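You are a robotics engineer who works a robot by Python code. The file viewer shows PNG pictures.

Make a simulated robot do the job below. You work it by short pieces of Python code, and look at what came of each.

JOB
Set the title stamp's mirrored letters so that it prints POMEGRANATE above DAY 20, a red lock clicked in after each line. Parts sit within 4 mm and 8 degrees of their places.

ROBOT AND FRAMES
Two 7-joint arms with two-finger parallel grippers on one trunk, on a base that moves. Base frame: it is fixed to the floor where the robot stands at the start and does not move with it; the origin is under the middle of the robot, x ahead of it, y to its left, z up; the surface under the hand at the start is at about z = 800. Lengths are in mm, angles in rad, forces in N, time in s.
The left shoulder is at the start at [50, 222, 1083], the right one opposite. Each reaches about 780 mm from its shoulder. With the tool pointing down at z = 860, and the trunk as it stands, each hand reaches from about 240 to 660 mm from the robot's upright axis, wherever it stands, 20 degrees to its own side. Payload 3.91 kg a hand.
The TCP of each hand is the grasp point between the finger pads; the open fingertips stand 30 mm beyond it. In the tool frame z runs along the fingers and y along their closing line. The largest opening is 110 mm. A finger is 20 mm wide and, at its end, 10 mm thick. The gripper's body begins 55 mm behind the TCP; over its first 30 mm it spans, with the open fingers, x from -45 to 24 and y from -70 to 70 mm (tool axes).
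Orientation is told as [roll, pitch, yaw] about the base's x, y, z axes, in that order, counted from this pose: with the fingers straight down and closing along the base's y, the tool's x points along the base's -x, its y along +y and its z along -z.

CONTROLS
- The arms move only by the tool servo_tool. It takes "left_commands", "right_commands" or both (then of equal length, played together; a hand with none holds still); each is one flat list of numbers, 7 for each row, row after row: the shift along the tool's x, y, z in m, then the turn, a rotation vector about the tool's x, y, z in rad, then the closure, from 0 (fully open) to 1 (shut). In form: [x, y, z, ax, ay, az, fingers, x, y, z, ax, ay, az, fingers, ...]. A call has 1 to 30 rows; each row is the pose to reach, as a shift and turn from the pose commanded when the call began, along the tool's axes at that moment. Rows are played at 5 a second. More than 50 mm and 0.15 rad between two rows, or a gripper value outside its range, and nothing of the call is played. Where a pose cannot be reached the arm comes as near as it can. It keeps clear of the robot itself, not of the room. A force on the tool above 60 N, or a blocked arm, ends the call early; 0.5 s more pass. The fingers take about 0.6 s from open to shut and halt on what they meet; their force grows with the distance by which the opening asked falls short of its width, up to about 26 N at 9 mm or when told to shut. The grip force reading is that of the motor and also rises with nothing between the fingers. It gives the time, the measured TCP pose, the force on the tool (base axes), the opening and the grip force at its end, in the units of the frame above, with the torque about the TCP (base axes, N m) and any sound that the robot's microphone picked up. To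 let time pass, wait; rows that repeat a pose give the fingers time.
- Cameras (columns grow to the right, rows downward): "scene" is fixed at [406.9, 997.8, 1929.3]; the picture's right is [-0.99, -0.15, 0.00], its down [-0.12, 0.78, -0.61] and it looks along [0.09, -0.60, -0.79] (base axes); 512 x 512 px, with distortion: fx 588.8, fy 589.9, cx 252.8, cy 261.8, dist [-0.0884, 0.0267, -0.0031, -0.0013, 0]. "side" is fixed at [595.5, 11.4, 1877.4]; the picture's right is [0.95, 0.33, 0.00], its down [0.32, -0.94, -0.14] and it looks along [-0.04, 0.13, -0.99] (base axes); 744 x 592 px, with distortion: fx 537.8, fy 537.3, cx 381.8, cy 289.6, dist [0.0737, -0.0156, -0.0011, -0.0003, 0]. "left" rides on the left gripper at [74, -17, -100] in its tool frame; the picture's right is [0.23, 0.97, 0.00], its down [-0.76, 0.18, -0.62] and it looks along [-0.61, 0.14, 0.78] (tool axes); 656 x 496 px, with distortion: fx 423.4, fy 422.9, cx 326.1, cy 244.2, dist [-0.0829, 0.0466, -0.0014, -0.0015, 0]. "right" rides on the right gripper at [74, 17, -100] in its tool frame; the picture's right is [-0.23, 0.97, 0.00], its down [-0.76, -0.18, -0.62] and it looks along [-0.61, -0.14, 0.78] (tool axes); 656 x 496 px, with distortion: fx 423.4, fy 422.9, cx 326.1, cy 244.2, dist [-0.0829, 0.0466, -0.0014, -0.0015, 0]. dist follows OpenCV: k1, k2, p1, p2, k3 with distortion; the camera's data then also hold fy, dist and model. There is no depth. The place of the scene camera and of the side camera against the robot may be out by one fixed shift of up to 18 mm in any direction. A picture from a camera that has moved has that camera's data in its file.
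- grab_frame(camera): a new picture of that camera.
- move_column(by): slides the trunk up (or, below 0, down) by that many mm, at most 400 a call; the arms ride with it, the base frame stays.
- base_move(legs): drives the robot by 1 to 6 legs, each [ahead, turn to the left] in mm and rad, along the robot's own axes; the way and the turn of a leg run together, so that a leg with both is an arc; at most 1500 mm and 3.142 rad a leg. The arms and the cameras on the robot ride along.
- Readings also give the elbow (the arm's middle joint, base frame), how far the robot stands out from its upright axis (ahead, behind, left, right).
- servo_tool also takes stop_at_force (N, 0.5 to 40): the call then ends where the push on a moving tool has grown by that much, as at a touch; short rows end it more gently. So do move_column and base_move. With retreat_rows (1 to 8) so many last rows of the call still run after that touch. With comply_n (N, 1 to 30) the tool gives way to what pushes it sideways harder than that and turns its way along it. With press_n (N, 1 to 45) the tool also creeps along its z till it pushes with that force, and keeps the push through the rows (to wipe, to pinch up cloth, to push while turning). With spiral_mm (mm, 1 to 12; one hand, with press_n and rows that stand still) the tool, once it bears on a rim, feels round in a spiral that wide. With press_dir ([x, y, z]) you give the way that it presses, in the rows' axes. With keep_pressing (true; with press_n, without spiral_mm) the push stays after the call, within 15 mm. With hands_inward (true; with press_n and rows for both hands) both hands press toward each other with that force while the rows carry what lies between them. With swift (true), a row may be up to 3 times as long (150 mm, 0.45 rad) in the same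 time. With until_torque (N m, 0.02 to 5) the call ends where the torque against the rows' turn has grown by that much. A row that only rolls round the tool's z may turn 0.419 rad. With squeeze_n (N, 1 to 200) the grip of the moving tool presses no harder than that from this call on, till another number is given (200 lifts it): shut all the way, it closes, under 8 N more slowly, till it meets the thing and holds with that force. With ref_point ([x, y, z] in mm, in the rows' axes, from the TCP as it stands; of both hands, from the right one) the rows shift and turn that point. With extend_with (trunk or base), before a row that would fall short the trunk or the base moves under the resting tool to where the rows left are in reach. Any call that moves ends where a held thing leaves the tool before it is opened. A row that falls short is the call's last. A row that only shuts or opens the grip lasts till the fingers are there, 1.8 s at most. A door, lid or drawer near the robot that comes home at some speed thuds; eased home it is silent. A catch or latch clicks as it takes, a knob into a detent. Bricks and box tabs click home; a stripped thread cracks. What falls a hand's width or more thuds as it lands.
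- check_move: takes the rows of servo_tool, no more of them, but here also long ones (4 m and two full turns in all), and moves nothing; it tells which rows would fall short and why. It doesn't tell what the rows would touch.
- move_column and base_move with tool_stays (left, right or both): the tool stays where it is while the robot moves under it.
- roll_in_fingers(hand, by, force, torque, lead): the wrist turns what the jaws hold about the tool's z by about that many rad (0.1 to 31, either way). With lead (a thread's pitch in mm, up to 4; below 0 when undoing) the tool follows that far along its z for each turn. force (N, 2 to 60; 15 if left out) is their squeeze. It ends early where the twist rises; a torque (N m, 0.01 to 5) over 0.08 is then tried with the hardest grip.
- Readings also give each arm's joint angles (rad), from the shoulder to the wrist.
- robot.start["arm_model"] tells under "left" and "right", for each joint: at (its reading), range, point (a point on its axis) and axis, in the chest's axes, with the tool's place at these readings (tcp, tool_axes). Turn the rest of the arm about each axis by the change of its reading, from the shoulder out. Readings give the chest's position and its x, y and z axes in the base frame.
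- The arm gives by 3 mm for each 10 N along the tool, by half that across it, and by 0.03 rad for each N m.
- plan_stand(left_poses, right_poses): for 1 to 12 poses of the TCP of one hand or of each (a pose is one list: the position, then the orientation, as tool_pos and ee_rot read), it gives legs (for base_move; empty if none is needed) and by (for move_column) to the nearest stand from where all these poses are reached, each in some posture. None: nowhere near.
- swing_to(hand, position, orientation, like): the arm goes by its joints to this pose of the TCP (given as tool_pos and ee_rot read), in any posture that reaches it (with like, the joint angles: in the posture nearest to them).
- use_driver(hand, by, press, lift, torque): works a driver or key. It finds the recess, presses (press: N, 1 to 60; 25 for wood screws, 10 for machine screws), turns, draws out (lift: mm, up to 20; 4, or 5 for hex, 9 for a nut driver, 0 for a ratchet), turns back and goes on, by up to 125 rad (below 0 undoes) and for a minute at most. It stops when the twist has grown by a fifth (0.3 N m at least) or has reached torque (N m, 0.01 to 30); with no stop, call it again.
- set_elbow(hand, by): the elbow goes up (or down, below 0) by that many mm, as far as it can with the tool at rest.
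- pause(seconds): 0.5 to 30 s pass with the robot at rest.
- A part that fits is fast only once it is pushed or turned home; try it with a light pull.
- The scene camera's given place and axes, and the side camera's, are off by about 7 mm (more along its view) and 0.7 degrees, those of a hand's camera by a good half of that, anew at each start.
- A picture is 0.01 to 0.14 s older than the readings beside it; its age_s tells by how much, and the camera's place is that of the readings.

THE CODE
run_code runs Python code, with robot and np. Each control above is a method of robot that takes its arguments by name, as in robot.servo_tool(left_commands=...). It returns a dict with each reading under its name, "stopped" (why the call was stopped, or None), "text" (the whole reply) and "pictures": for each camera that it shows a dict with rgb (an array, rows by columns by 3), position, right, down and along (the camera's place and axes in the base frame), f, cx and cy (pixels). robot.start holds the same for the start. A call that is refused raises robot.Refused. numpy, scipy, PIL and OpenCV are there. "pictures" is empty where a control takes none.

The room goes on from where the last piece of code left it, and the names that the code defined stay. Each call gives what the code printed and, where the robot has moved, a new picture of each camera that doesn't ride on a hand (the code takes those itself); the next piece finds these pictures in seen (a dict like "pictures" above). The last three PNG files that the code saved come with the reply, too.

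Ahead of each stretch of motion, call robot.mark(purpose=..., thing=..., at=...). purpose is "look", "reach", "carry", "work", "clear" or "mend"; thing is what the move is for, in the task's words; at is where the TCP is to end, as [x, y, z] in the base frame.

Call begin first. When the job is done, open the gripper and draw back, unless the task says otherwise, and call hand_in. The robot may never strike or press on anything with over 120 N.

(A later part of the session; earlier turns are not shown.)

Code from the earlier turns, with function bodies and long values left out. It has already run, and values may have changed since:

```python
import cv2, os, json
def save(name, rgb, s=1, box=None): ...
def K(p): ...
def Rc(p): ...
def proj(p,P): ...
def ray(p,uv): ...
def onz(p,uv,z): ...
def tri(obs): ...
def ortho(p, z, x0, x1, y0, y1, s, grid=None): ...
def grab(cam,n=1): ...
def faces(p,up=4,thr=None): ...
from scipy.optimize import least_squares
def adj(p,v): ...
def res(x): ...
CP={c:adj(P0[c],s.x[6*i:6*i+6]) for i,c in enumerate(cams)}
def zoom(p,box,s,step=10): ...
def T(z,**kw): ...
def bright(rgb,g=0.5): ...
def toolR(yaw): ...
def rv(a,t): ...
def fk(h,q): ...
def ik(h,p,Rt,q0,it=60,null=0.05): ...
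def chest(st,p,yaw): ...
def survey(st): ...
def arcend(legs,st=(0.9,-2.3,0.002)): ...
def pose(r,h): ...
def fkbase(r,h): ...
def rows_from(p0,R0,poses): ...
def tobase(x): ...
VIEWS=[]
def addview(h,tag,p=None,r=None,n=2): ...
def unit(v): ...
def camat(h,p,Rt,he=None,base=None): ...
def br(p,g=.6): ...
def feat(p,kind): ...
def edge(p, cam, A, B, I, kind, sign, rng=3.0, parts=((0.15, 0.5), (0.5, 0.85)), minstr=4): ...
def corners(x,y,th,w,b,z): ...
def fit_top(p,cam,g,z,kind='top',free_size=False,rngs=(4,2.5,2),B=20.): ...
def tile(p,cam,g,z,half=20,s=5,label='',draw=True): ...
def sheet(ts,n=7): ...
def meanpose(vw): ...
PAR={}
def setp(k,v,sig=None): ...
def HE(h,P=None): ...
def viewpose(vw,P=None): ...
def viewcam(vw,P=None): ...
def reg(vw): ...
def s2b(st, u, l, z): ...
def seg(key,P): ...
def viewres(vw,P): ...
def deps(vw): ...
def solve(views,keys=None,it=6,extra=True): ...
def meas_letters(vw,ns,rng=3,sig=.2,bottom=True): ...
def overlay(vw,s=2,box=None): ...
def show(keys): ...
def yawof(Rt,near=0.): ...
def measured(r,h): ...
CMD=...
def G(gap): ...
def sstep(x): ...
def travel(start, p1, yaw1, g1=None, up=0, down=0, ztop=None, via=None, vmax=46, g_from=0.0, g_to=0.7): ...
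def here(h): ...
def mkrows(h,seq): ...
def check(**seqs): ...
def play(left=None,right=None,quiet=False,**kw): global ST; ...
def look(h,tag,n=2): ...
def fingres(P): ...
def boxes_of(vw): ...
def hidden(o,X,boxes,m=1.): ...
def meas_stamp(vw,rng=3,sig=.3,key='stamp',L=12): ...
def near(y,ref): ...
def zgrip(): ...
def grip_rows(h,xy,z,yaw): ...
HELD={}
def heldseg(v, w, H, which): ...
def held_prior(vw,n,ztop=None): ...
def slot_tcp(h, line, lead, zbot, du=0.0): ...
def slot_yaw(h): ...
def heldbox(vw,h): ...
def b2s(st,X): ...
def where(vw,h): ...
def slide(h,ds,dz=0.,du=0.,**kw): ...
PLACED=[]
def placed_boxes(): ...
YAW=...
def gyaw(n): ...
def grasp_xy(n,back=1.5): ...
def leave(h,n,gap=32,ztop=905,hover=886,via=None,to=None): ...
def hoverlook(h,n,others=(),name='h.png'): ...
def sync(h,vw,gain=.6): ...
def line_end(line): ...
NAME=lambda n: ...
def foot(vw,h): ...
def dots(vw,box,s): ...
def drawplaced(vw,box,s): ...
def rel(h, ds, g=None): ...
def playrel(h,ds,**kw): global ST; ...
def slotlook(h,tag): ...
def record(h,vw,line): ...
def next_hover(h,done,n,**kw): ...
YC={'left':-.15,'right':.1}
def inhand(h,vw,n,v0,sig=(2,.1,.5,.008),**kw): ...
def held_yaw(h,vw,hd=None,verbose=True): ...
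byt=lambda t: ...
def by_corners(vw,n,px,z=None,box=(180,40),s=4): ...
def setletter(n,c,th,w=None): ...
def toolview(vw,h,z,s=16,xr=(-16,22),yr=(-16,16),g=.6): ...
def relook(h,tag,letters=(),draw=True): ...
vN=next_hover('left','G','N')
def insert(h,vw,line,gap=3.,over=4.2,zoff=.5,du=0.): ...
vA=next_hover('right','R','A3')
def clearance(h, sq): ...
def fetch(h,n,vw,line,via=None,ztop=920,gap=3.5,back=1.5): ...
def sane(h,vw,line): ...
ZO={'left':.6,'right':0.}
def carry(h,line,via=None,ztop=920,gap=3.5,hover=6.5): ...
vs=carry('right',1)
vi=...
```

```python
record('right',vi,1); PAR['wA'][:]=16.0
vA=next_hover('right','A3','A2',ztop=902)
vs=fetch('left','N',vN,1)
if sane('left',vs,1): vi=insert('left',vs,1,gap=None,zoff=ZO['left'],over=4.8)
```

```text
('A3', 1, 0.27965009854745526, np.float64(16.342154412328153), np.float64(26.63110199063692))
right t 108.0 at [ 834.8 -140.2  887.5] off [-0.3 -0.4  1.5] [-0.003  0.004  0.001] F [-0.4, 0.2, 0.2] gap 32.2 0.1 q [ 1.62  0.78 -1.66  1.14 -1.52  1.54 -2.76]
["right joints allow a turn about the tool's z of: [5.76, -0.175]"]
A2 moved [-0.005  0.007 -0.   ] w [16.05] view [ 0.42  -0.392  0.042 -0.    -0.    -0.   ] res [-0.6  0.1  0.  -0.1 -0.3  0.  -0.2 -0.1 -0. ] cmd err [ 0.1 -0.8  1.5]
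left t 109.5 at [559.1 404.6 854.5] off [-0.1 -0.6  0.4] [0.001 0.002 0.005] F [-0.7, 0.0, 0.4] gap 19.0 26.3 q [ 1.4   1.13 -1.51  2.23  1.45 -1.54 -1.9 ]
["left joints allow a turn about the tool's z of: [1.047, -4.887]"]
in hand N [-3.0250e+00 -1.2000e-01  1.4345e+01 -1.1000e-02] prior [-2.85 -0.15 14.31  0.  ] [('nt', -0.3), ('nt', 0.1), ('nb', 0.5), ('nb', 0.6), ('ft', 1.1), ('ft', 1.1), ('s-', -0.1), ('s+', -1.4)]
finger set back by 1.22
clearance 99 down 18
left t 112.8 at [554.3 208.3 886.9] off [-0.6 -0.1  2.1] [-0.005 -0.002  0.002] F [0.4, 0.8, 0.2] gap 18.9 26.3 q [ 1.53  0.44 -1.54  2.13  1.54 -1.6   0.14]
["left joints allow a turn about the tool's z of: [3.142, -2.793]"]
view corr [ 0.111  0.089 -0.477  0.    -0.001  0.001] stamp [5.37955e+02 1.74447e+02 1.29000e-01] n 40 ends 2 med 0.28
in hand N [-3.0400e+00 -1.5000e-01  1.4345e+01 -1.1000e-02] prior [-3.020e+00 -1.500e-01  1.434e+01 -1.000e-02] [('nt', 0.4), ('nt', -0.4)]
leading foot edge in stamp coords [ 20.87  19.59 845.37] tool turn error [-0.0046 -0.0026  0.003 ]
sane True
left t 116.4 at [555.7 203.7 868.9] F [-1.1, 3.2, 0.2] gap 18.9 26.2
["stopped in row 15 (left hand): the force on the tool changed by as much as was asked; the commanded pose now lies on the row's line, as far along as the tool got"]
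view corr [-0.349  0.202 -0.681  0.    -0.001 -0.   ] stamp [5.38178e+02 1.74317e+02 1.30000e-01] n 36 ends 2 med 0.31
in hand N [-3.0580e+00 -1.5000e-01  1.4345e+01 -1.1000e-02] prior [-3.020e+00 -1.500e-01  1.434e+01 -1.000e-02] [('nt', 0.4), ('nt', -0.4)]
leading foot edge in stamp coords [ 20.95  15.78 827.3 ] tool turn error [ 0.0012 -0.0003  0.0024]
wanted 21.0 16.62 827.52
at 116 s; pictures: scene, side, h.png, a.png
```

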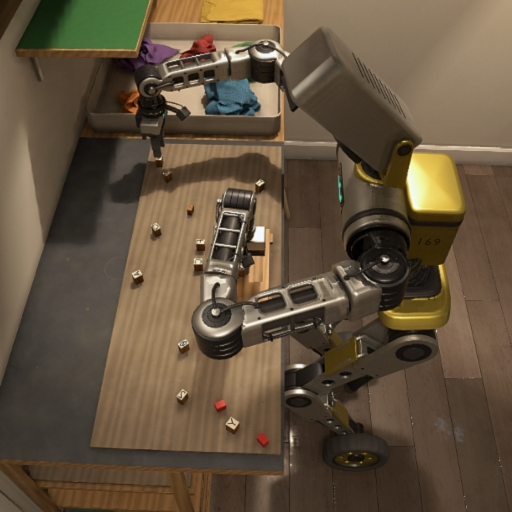

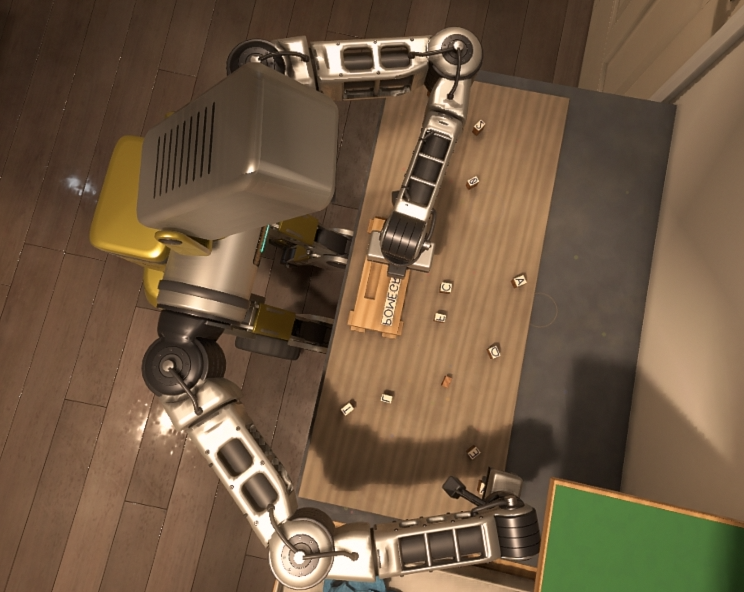

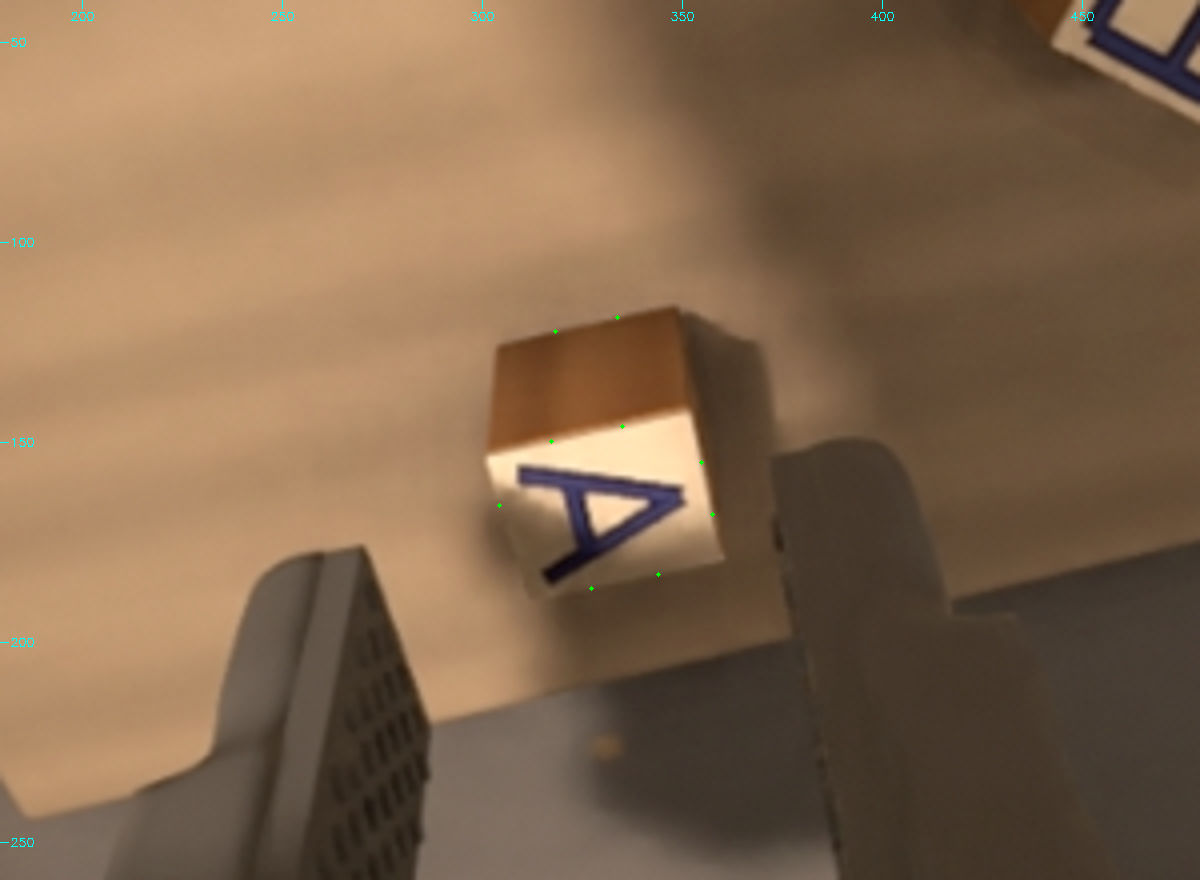

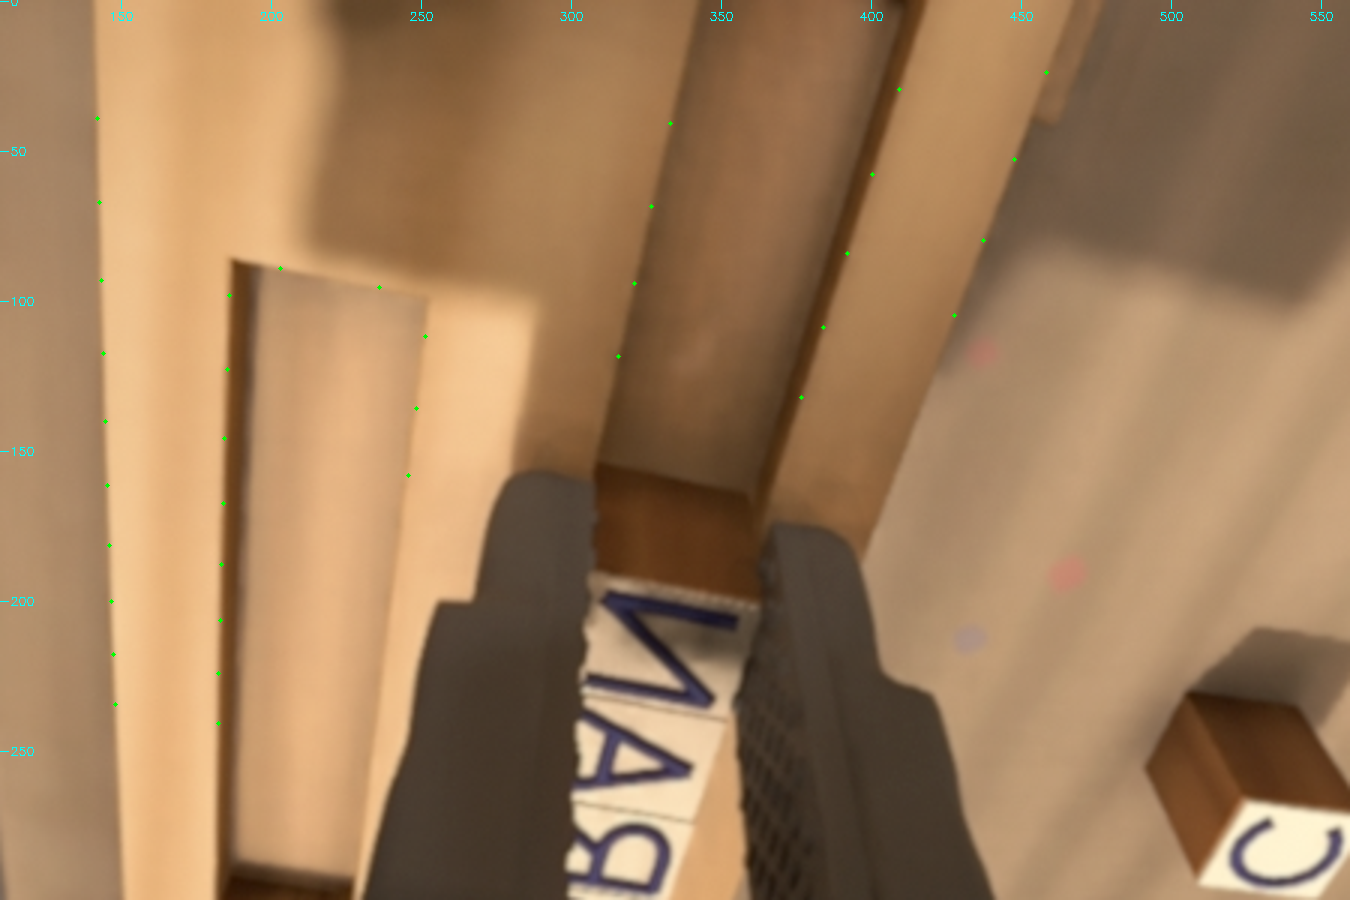

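```python
record('left',vi,1)
CV={c:viewcam([a for a in VIEWS if a['h']==c and a['tag']=='start'][0]) for c in ('side','scene','left')}
def T2(z,**kw): return tri([(CV[c],proj(CP[c],np.r_[v,z])) for c,v in kw.items()])
k1=T2(841,side=(540,528.3),scene=(539.5,533),left=(536,528)); k2=T2(841,side=(446,585.5),scene=(445.5,590),left=(442.5,583)); print(k1,k2)
PAR['LK1'][:]=[*k1[0][:2],np.radians(32)]; PAR['LK2'][:]=[*k2[0][:2],np.radians(-48)]
YAW.update(K1=-58,K2=-138)
vK=next_hover('left','N','K1',hover=882)
save('h.png',zoom(br(vK['p'],.8),(240,70,420,220),7))
```

```text
('N', 1, 15.781102906362824, np.float64(15.793725326423584), np.float64(26.63110199063692))
(array([538.55922362, 527.78415521, 835.09105   ]), [array([0.1, 0. ]), array([ 0.1, -0. ]), array([0.1, 0. ])]) (array([444.25791543, 584.72680555, 834.45906418]), [array([-0.1,  0.2]), array([0., 0.]), array([0.3, 0.3])])
left t 119.2 at [536.4 531.6 881.5] off [ 0.6 -0.6 -0.5] [-0.004  0.005 -0.002] F [-0.1, 1.1, -0.4] gap 31.3 0.1 q [ 1.41  1.5  -1.43  2.13  1.56 -1.56 -0.5 ]
["left joints allow a turn about the tool's z of: [2.443, -3.491]"]
at 119 s; pictures: scene, side, h.png
```

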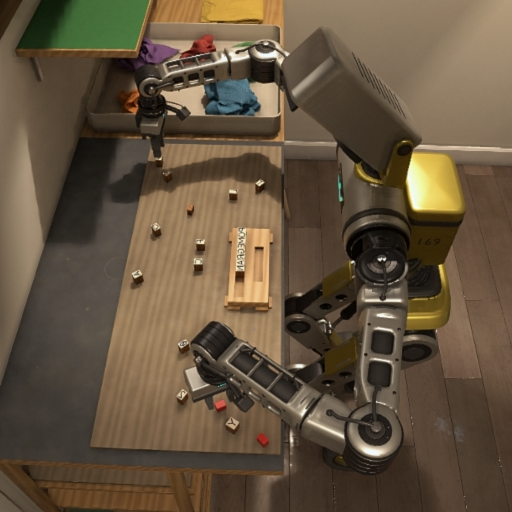

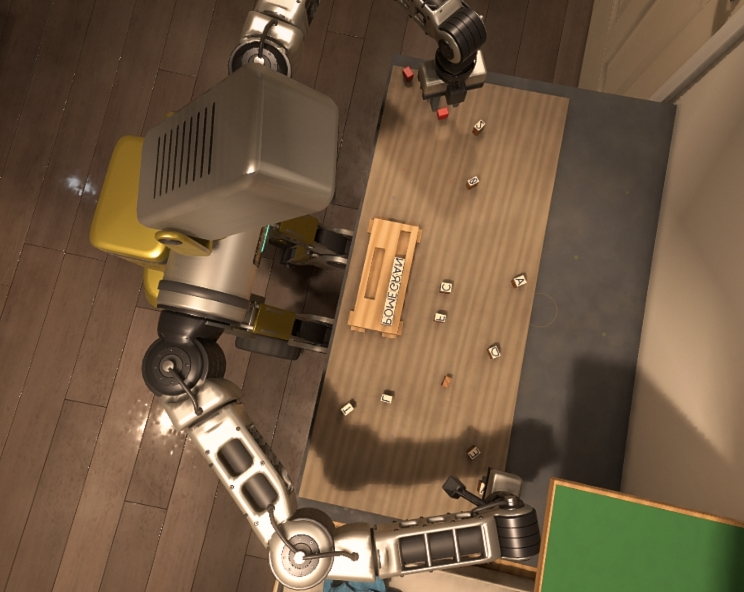

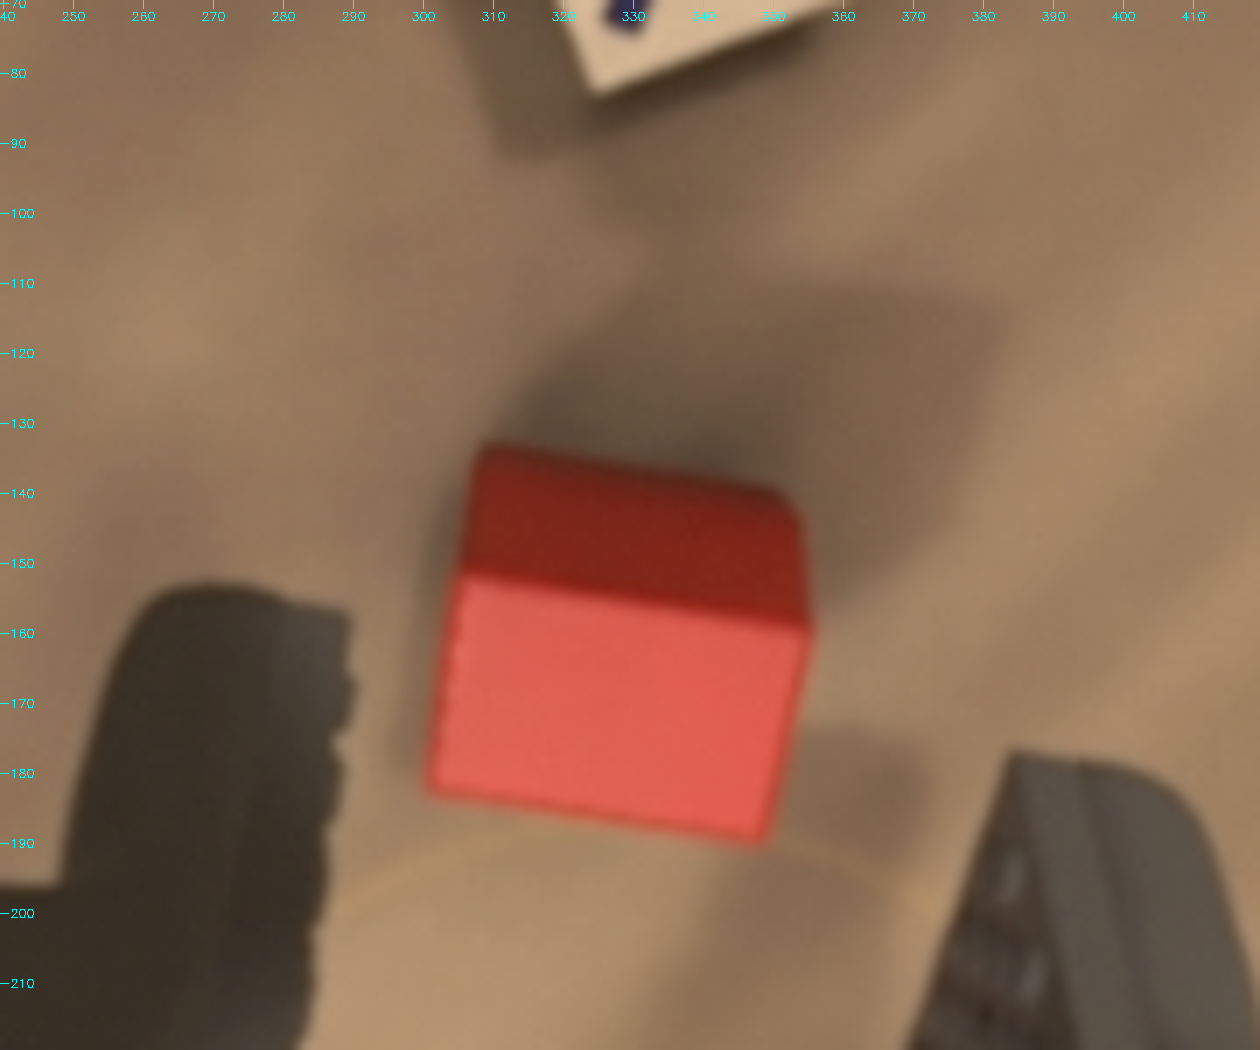

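```python
for z in (834,835,836): cK=by_corners(vK,'K1',[(459,574),(817,631),(766,848),(423,794)],z=z,box=(240,70),s=7)
print(onz(viewcam(vK),np.array([(484,442),(780,488)])/7+(240,70)-.5,PAR['z'][1]), onz(viewcam(vK),np.array([(459,574),(817,631)])/7+(240,70)-.5,835))
vs=fetch('right','A2',vA,1,ztop=912)
if sane('right',vs,1): vi=insert('right',vs,1,gap=None,zoff=ZO['right']+.3)
```

```text
K1 [538.98 527.38 834.  ] th 34.9 B 20.34 w 14.33 angle of w -55.1
K1 [538.6  527.77 835.  ] th 34.9 B 20.2 w 14.23 angle of w -55.1
K1 [538.22 528.16 836.  ] th 34.9 B 20.07 w 14.14 angle of w -55.1
[[527.63610178 527.12231981 813.93681818]
 [542.60131183 537.82596818 813.93681818]] [[526.25551316 527.82471942 835.        ]
 [542.72822848 539.39831922 835.        ]]
right t 120.6 at [ 834.1 -140.4  854.2] off [-1.1 -0.6  0.1] [-0.004  0.002 -0.001] F [0.5, -0.3, -0.2] gap 18.6 25.9 q [ 1.56  0.78 -1.67  1.13 -1.54  1.47 -2.76]
["right joints allow a turn about the tool's z of: [5.76, -0.175]"]
in hand A2 [-3.4580e+00  9.2000e-02  1.3365e+01 -6.0000e-03] prior [-4.13  0.1  13.51  0.  ] [('nt', -1.8), ('nt', 0.5), ('nb', 0.1), ('nb', 0.5), ('ft', -0.6), ('ft', -0.7), ('s-', -4.6), ('s+', -1.1)]
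finger set back by 1.78
clearance 13.9 down 34
right t 124.1 at [553.6 225.8 889.7] off [0.7 2.4 5.9] [ 0.002 -0.004 -0.005] F [0.5, 2.8, 16.0] gap 19.1 26.1 q [ 1.69  0.08 -1.68  1.85 -1.49  1.45  0.18]
["right joints allow a turn about the tool's z of: [2.793, -3.142]"]
view corr [-0.018  0.084 -0.281  0.    -0.    -0.   ] stamp [5.38189e+02 1.74264e+02 1.30000e-01] n 38 ends 10 med 0.19
in hand A2 [-3.1780e+00  1.0000e-01  1.3365e+01 -6.0000e-03] prior [-3.460e+00  1.000e-01  1.336e+01 -1.000e-02] [('nt', 0.2), ('nt', -0.2)]
leading foot edge in stamp coords [ 21.82  37.7  849.65] tool turn error [ 0.0031 -0.0042 -0.0048]
sane False
at 124 s; pictures: scene, side, a.png
```

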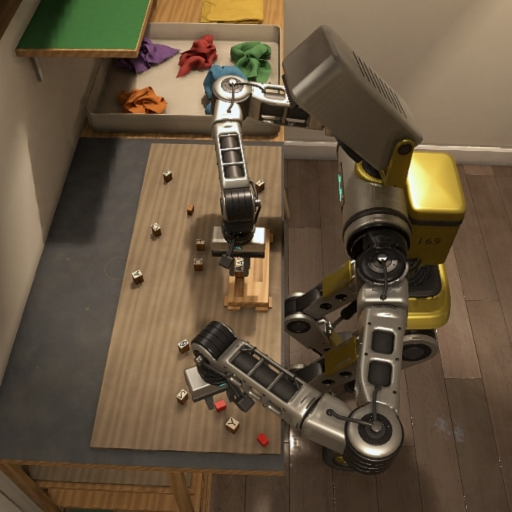

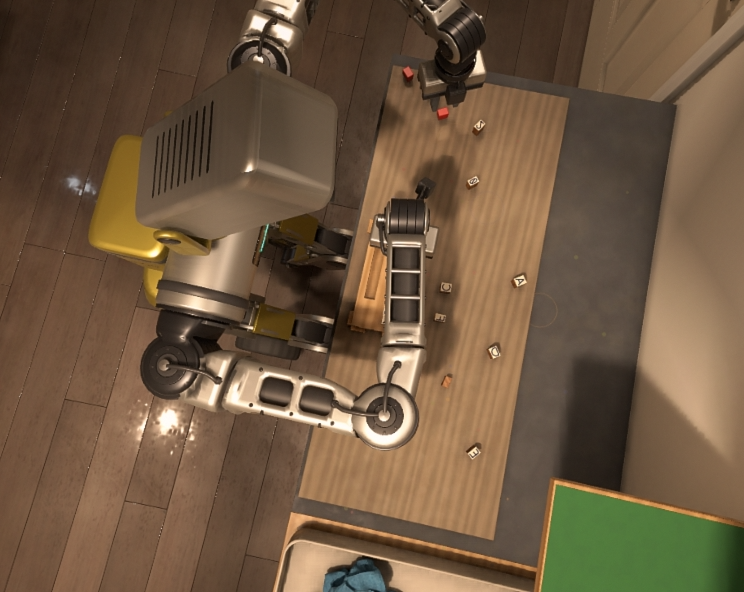

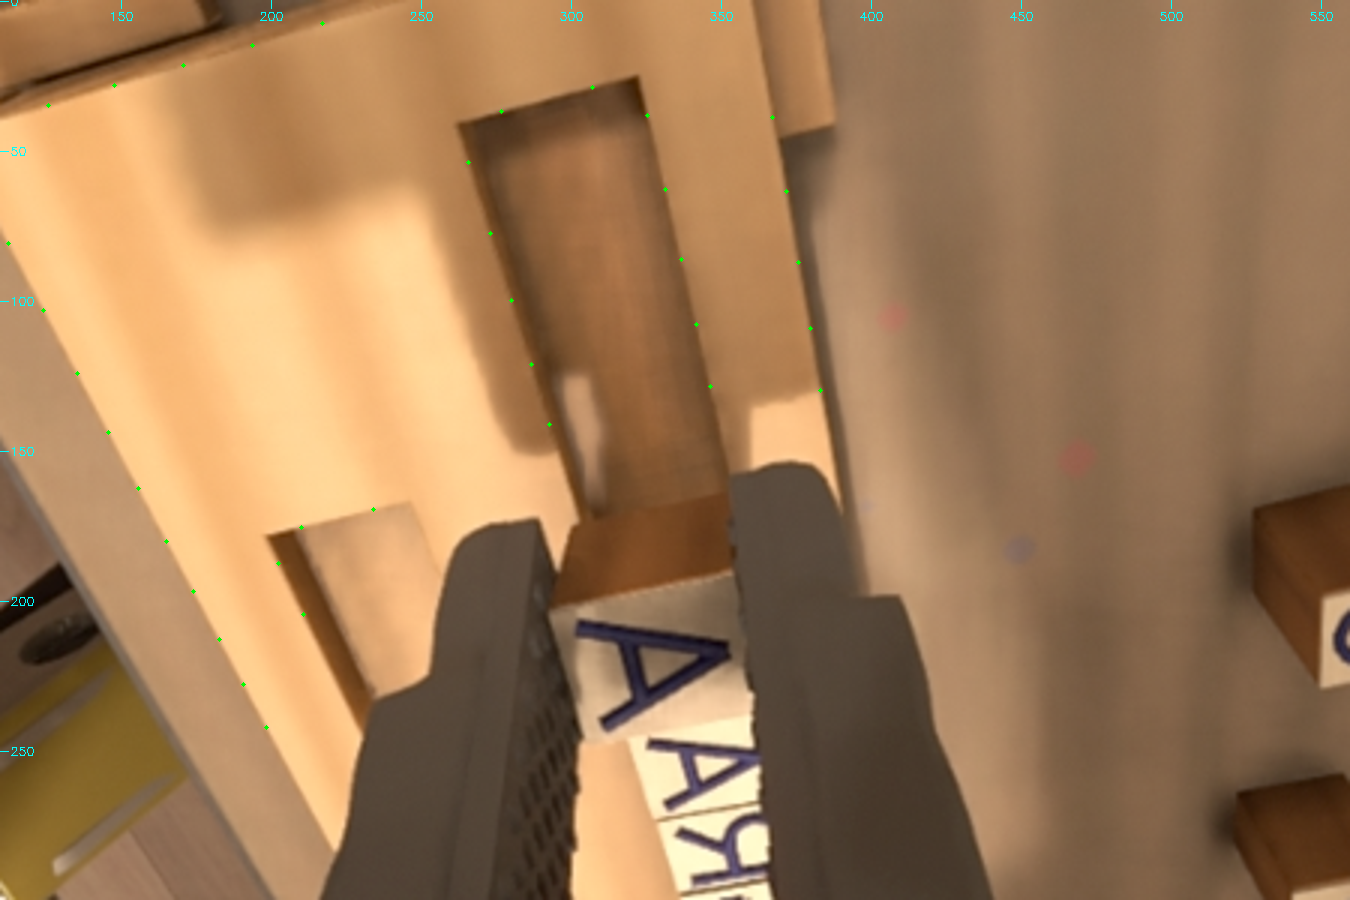

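```python
def held_from_px(h,vw,w,H,nt,nb,ft,z0=13.4,v0=None):
    cam=camat(h,np.zeros(3),np.eye(3),he=HE(h),base=vw['c0'])
    def rs(v):
        r=[]
        for k,pts in (('nt',nt),('nb',nb),('ft',ft)):
            A,B,_=heldseg(v,w,H,k); a,b=proj(cam,A),proj(cam,B); d=unit(b-a); n=np.array([-d[1],d[0]])
            r+=[(np.array(p)-a)@n/.4 for p in pts]
        return np.r_[r,(v[1]-YC[h])/.05,(v[2]-z0)/2]
    so=least_squares(rs,[-3,0,z0,0]); print(so.x.round(3),so.fun.round(1)); return so.x
save('b.png',np.hstack([dots(byt('gripA2'),(280,140,380,270),7),dots(vs,(280,140,380,270),7)]))
save('c.png',zoom(seen['scene'],(210,220,290,310),10))
```

```text
at 124 s; pictures: b.png, c.png
```

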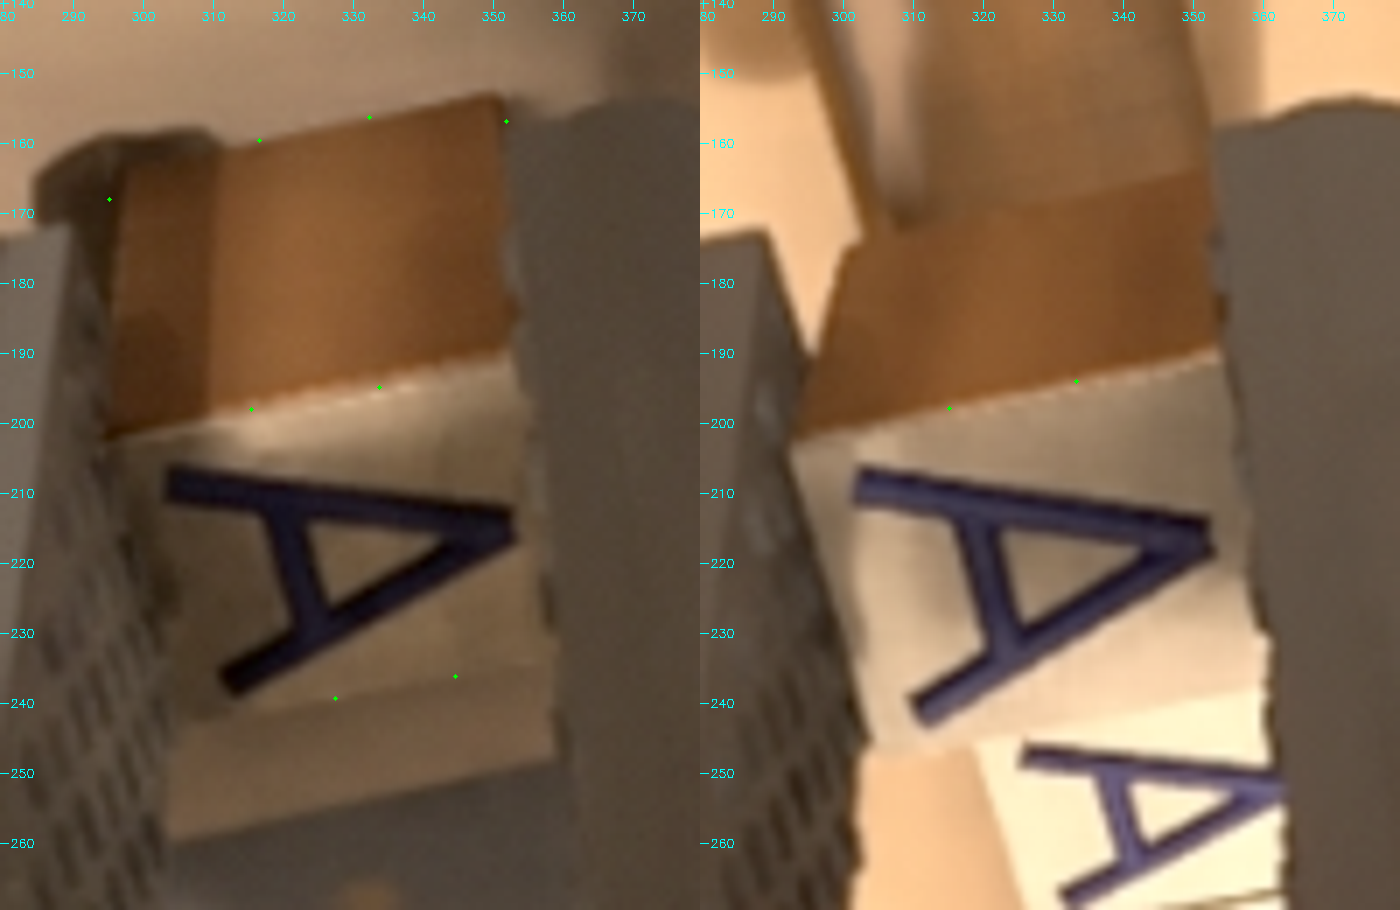

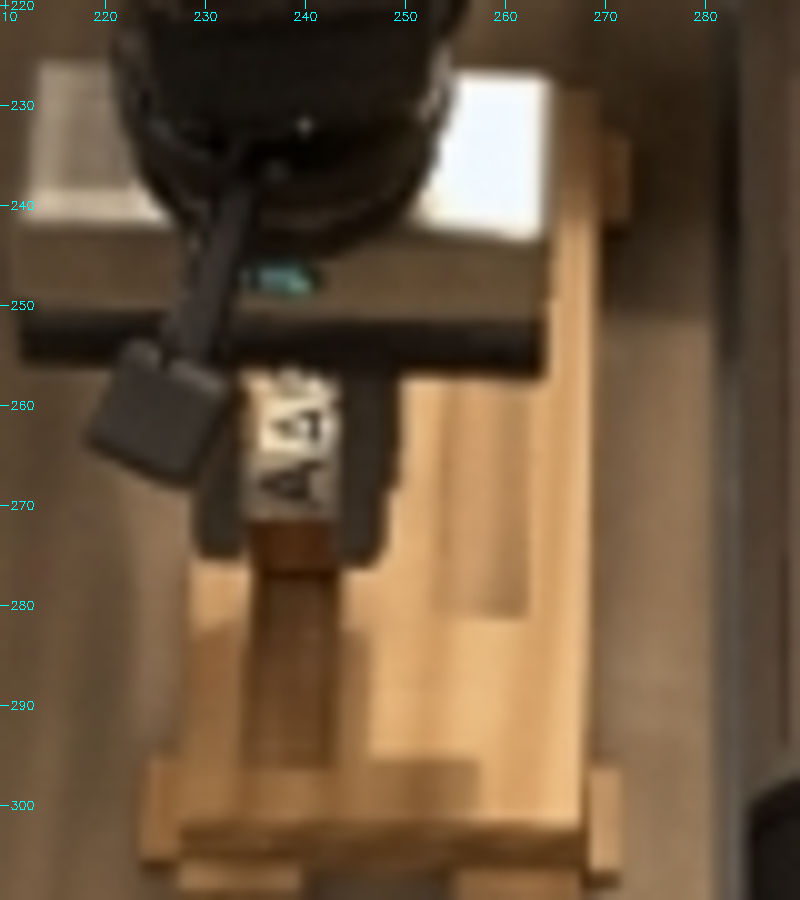

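```python
hd=HELD['right']; v_old=hd['v'].copy()
held_from_px('right',byt('gripA2'),hd['w'],hd['H'],nt=[(315.3,198),(333.7,194.6)],nb=[(316.5,159.6),(332.3,156.4)],ft=[(327.4,239.3),(344.5,236)])
vn=held_from_px('right',vs,hd['w'],hd['H'],nt=[(315.1,197.9),(333.3,194)],nb=[(300.5,174.3),(351,163.8)],ft=[(305,248),(357,238)],z0=11.5)
hd['v']=vn; where(vs,'right'); print(np.degrees(vn[3]),PLACED[-1],line_end(1))
save('b.png',drawplaced(vs,(260,170,420,330),6))
```

```text
[-2.026  0.1   11.172 -0.024] [-0.6  0.3 -0.4  0.2  0.3  0.2  0.  -1.1]
[-1.156  0.1    8.88  -0.19 ] [ 0.  -0.4 -0.4  0.2  0.5  0.1  0.  -1.3]
leading foot edge in stamp coords [ 21.79  35.26 856.08] tool turn error [ 0.0031 -0.0042 -0.0048]
-10.880120512801405 ('N', 1, 15.781102906362824, np.float64(15.793725326423584), np.float64(26.63110199063692)) 31.57482823278641
at 124 s; pictures: b.png
```

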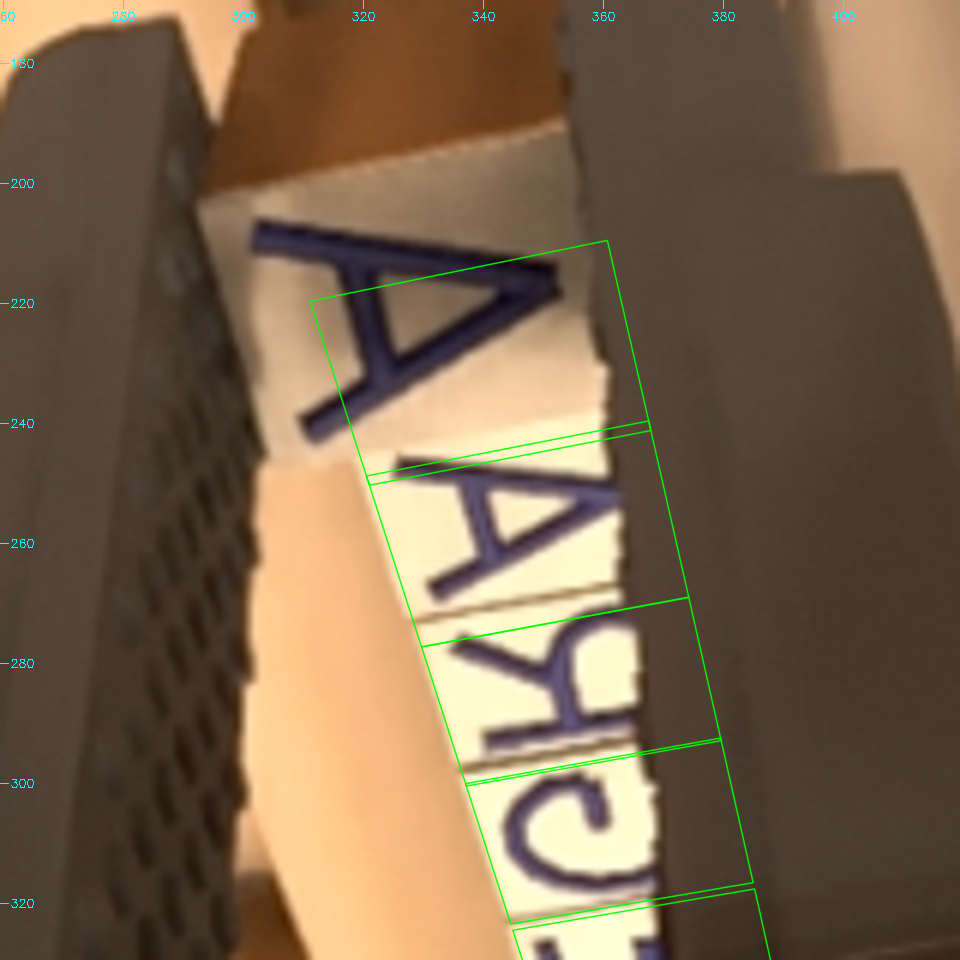

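```python
hd['v']=np.array([-2.4,.1,11.0,-.18])
def foot_pose(h,u,l,z):
    hd=HELD[h]; v=hd['v']; Rt=toolR(slot_yaw(h))@rv([0,1,0],-v[3])
    return s2b(PAR['stamp'],u,l,z)-Rt@(v[:3]+rv([0,1,0],v[3])@[-hd['w']/2,0,hd['H']]),Rt
c=CMD['right']; p1,R1=foot_pose('right',21,44,845)
Rm_=lambda t:toolR(slot_yaw('right'))@rv([0,1,0],.18*t)
way=[(c['p']+[0,0,7],c['R'],1.),(c['p']+[0,1,11],c['R'],1.),(np.r_[(c['p'][:2]+p1[:2])/2+[0,3],c['p'][2]+12],Rm_(.4),1.),(p1+[0,0,14],Rm_(.8),1.),(p1+[0,0,8],R1,1.),(p1+[0,0,2.5],R1,1.),(p1,R1,1.)]
print([w[0].round(1).tolist() for w in way])
rows=rows_from(c['p'],c['R'],way); print(robot.check_move(right_commands=rows)['text'])
robot.mark(purpose='mend',thing='letter A',at=[float(a) for a in p1])
ST=r=robot.servo_tool(right_commands=rows); print(r['stopped'],r['right_wrist_force'],r['right_tool_pos'],r['right_ee_rot'],r['right_finger_gap'])
CMD['right'].update(p=p1,R=R1)
vs=relook('right','slotA2b'); where(vs,'right')
save('b.png',dots(vs,(280,140,380,270),7)); save('c.png',drawplaced(vs,(260,170,420,330),6))
```

```text
[[552.9, 223.3, 890.8], [552.9, 224.3, 894.8], [552.5, 229.1, 895.8], [552.1, 228.9, 896.9], [552.1, 228.9, 890.9], [552.1, 228.9, 885.4], [552.1, 228.9, 882.9]]
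every row is in reach
None [-0.6, 0.7, -0.5] [552.9, 227.9, 882.3] [0.003, 0.178, -1.443] 19.0
view corr [-0.355  0.389  0.172  0.     0.    -0.001] stamp [5.38416e+02 1.74015e+02 1.31000e-01] n 35 ends 13 med 0.3
leading foot edge in stamp coords [ 21.53  44.   844.35] tool turn error [ 0.1767  0.0185 -0.0054]
at 126 s; pictures: scene, side, a.png, b.png, c.png
```

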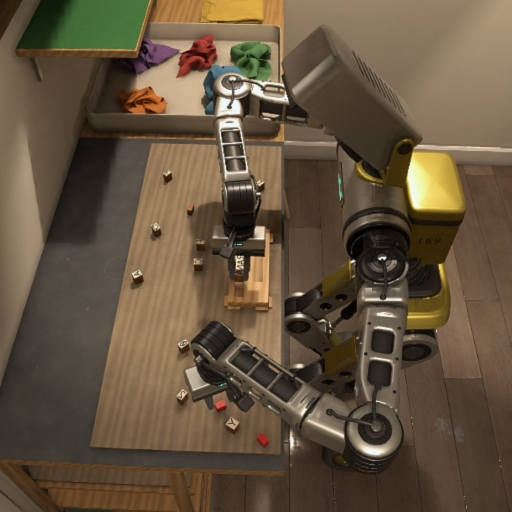

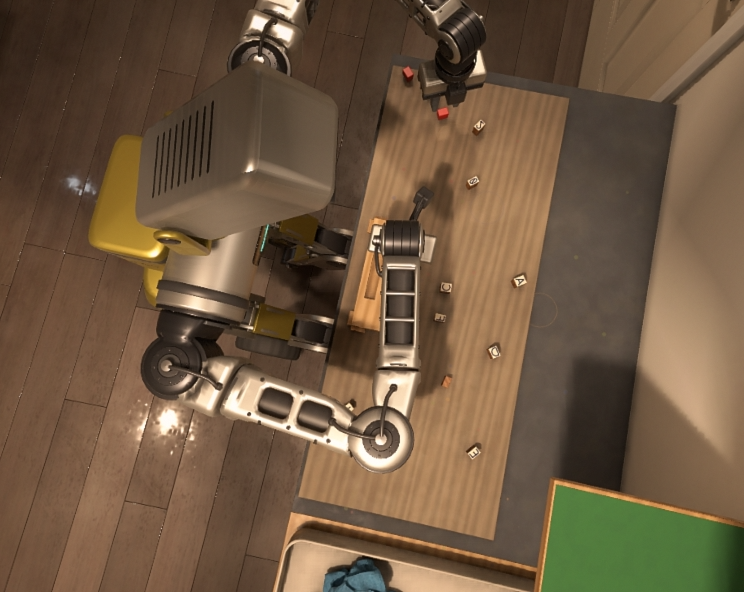

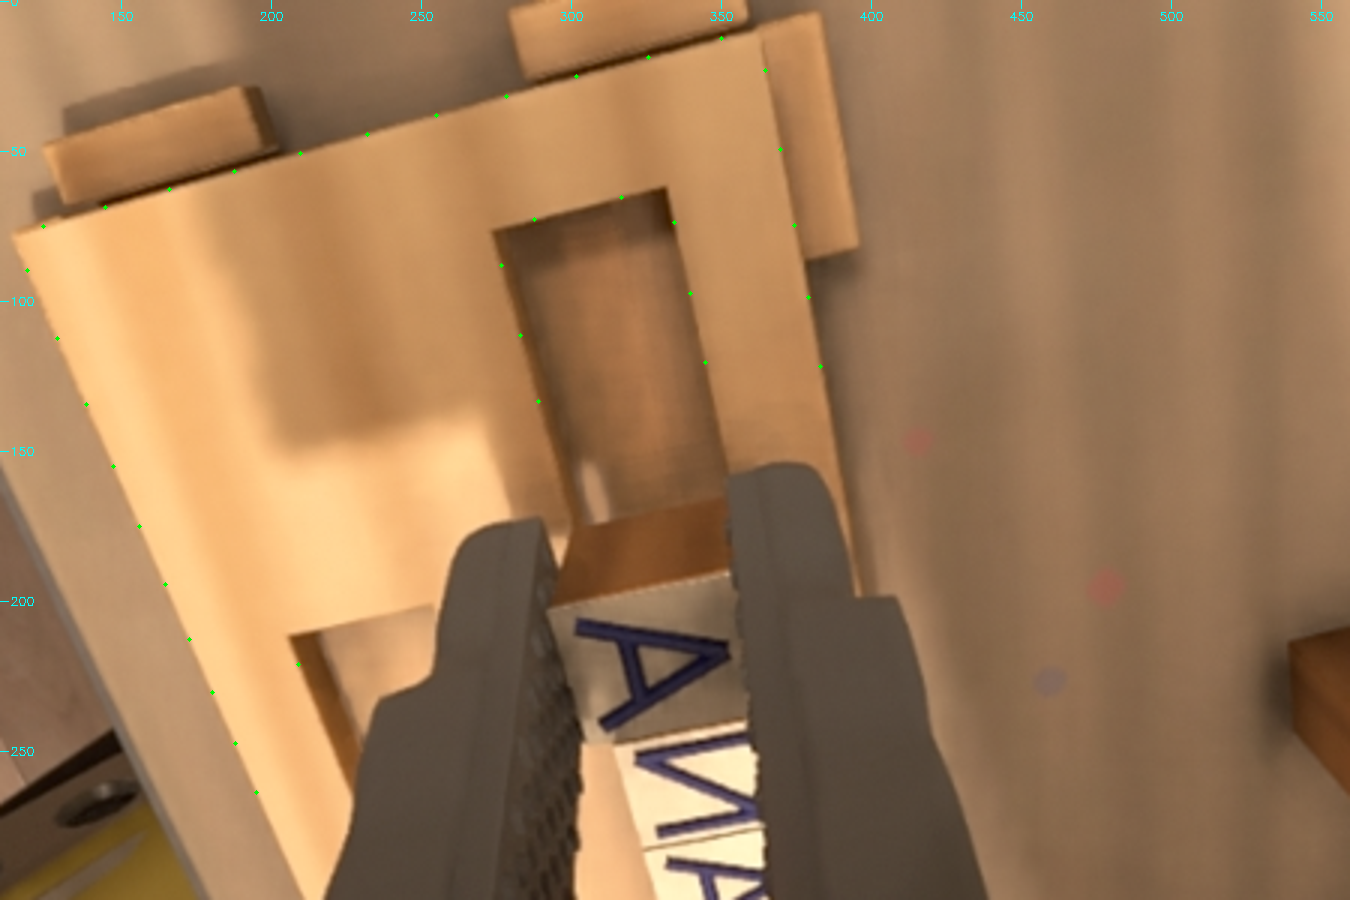

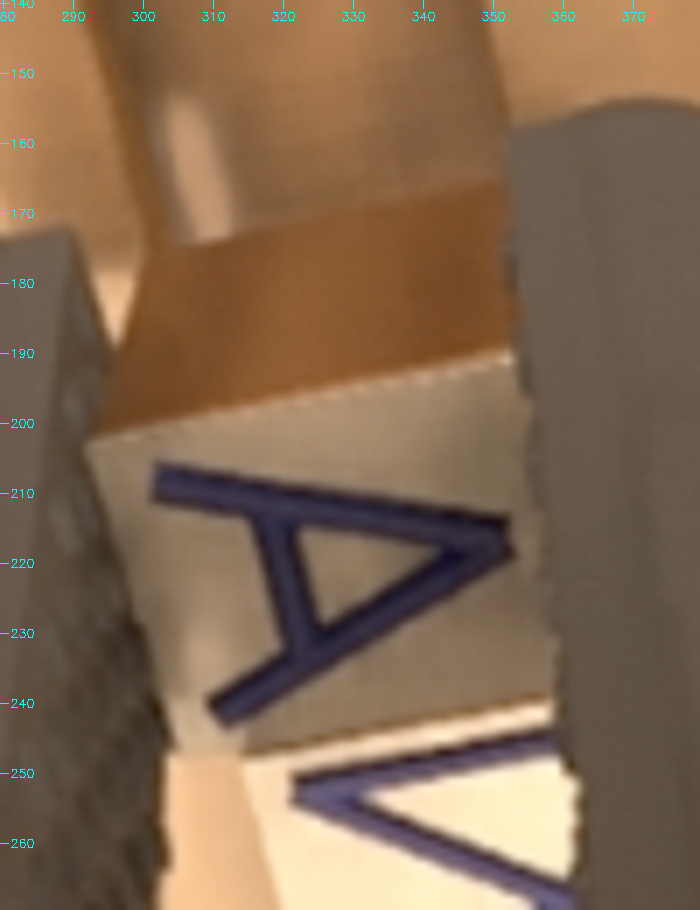

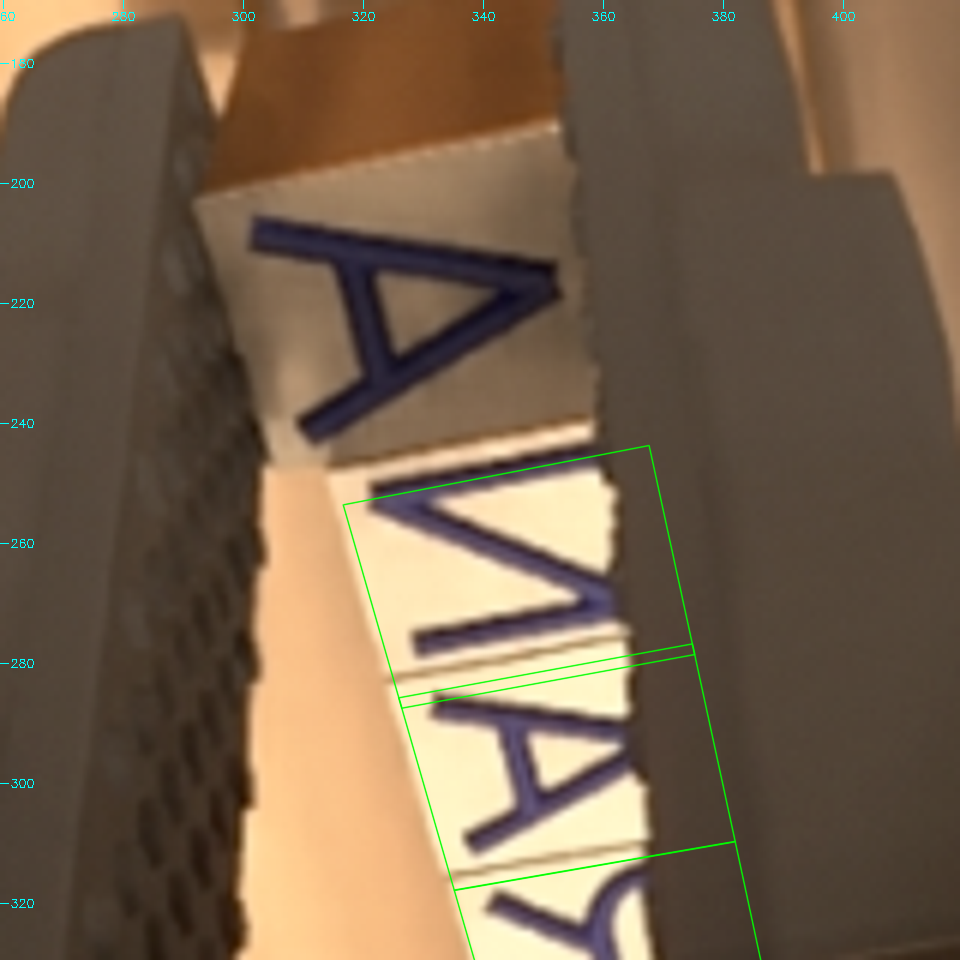

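```python
def px2s(vw,uvs,z): return np.array([b2s(PAR['stamp'],X) for X in onz(viewcam(vw),uvs,z)])
ZL=PAR['sd'][1]+26.6
print(px2s(vs,[(314,248),(358,239.5),(324,283),(360,276),(334,316),(367,310)],ZL).round(2))
vn=held_from_px('right',vs,hd['w'],hd['H'],nt=[(315.1,197.9),(333.3,194)],nb=[(300.5,176),(351,165.2)],ft=[(305,248.3)],z0=11)
hd['v']=np.array([-2.4,.1,11.0,-.195]); where(vs,'right')
PLACED[-1]=('N',1,18.0,15.8,26.6)
def slotlook(h,tag):
    hd=HELD[h]; vw=relook(h,tag)
    v=inhand(h,vw,hd['n'],hd['v'],sig=(2,.01,.01,.0001),H=hd['H'],which=('nt',),**hd.get('kw',{}))
    if abs(v[0]-hd['v'][0])>.5: print('MOVED IN HAND')
    where(vw,h); return vw
f=foot(vs,'right'); zt,zf=PAR['sd'][:2]
tg=[(21,42,zt+3.5),(21,40.5,zt+1),(21,39.5,zt-1),(21,38.5,zt-3),(21,37.5,zt-6),(21,36.5,zf+1.5)]+[(21,l,zf+.5) for l in np.arange(35.5,29.5,-.8)]
robot.mark(purpose='carry',thing='letter A',at=[float(a) for a in foot_pose('right',21,32.5,zf)[0]])
playrel('right',[np.array(t)-f for t in tg],stop_at_force=4)
vi=slotlook('right','inA2')
```

```text
[[ 10.85  34.15 854.12]
 [ 27.6   34.09 854.12]
 [ 10.8   18.06 854.12]
 [ 25.19  18.23 854.12]
 [ 10.98   1.33 854.12]
 [ 24.77   1.47 854.12]]
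[-1.298  0.1    9.015 -0.21 ] [ 0.1 -0.4  0.  -0.1  0.4 -0.  -1. ]
leading foot edge in stamp coords [ 21.53  43.6  844.47] tool turn error [ 0.1767  0.0185 -0.0054]
right t 129.0 at [554.  216.5 866. ] F [-0.4, 3.2, -0.7] gap 19.0 25.5
view corr [ 0.019  0.318 -0.131  0.     0.    -0.   ] stamp [5.38404e+02 1.73811e+02 1.31000e-01] n 32 ends 6 med 0.16
in hand A2 [-2.416  0.1   11.    -0.195] prior [-2.4  0.1 11.  -0.2] [('nt', 0.1), ('nt', -0.1)]
leading foot edge in stamp coords [ 21.01  31.68 827.83] tool turn error [ 0.181   0.0191 -0.0038]
at 129 s; pictures: scene, side, a.png
```

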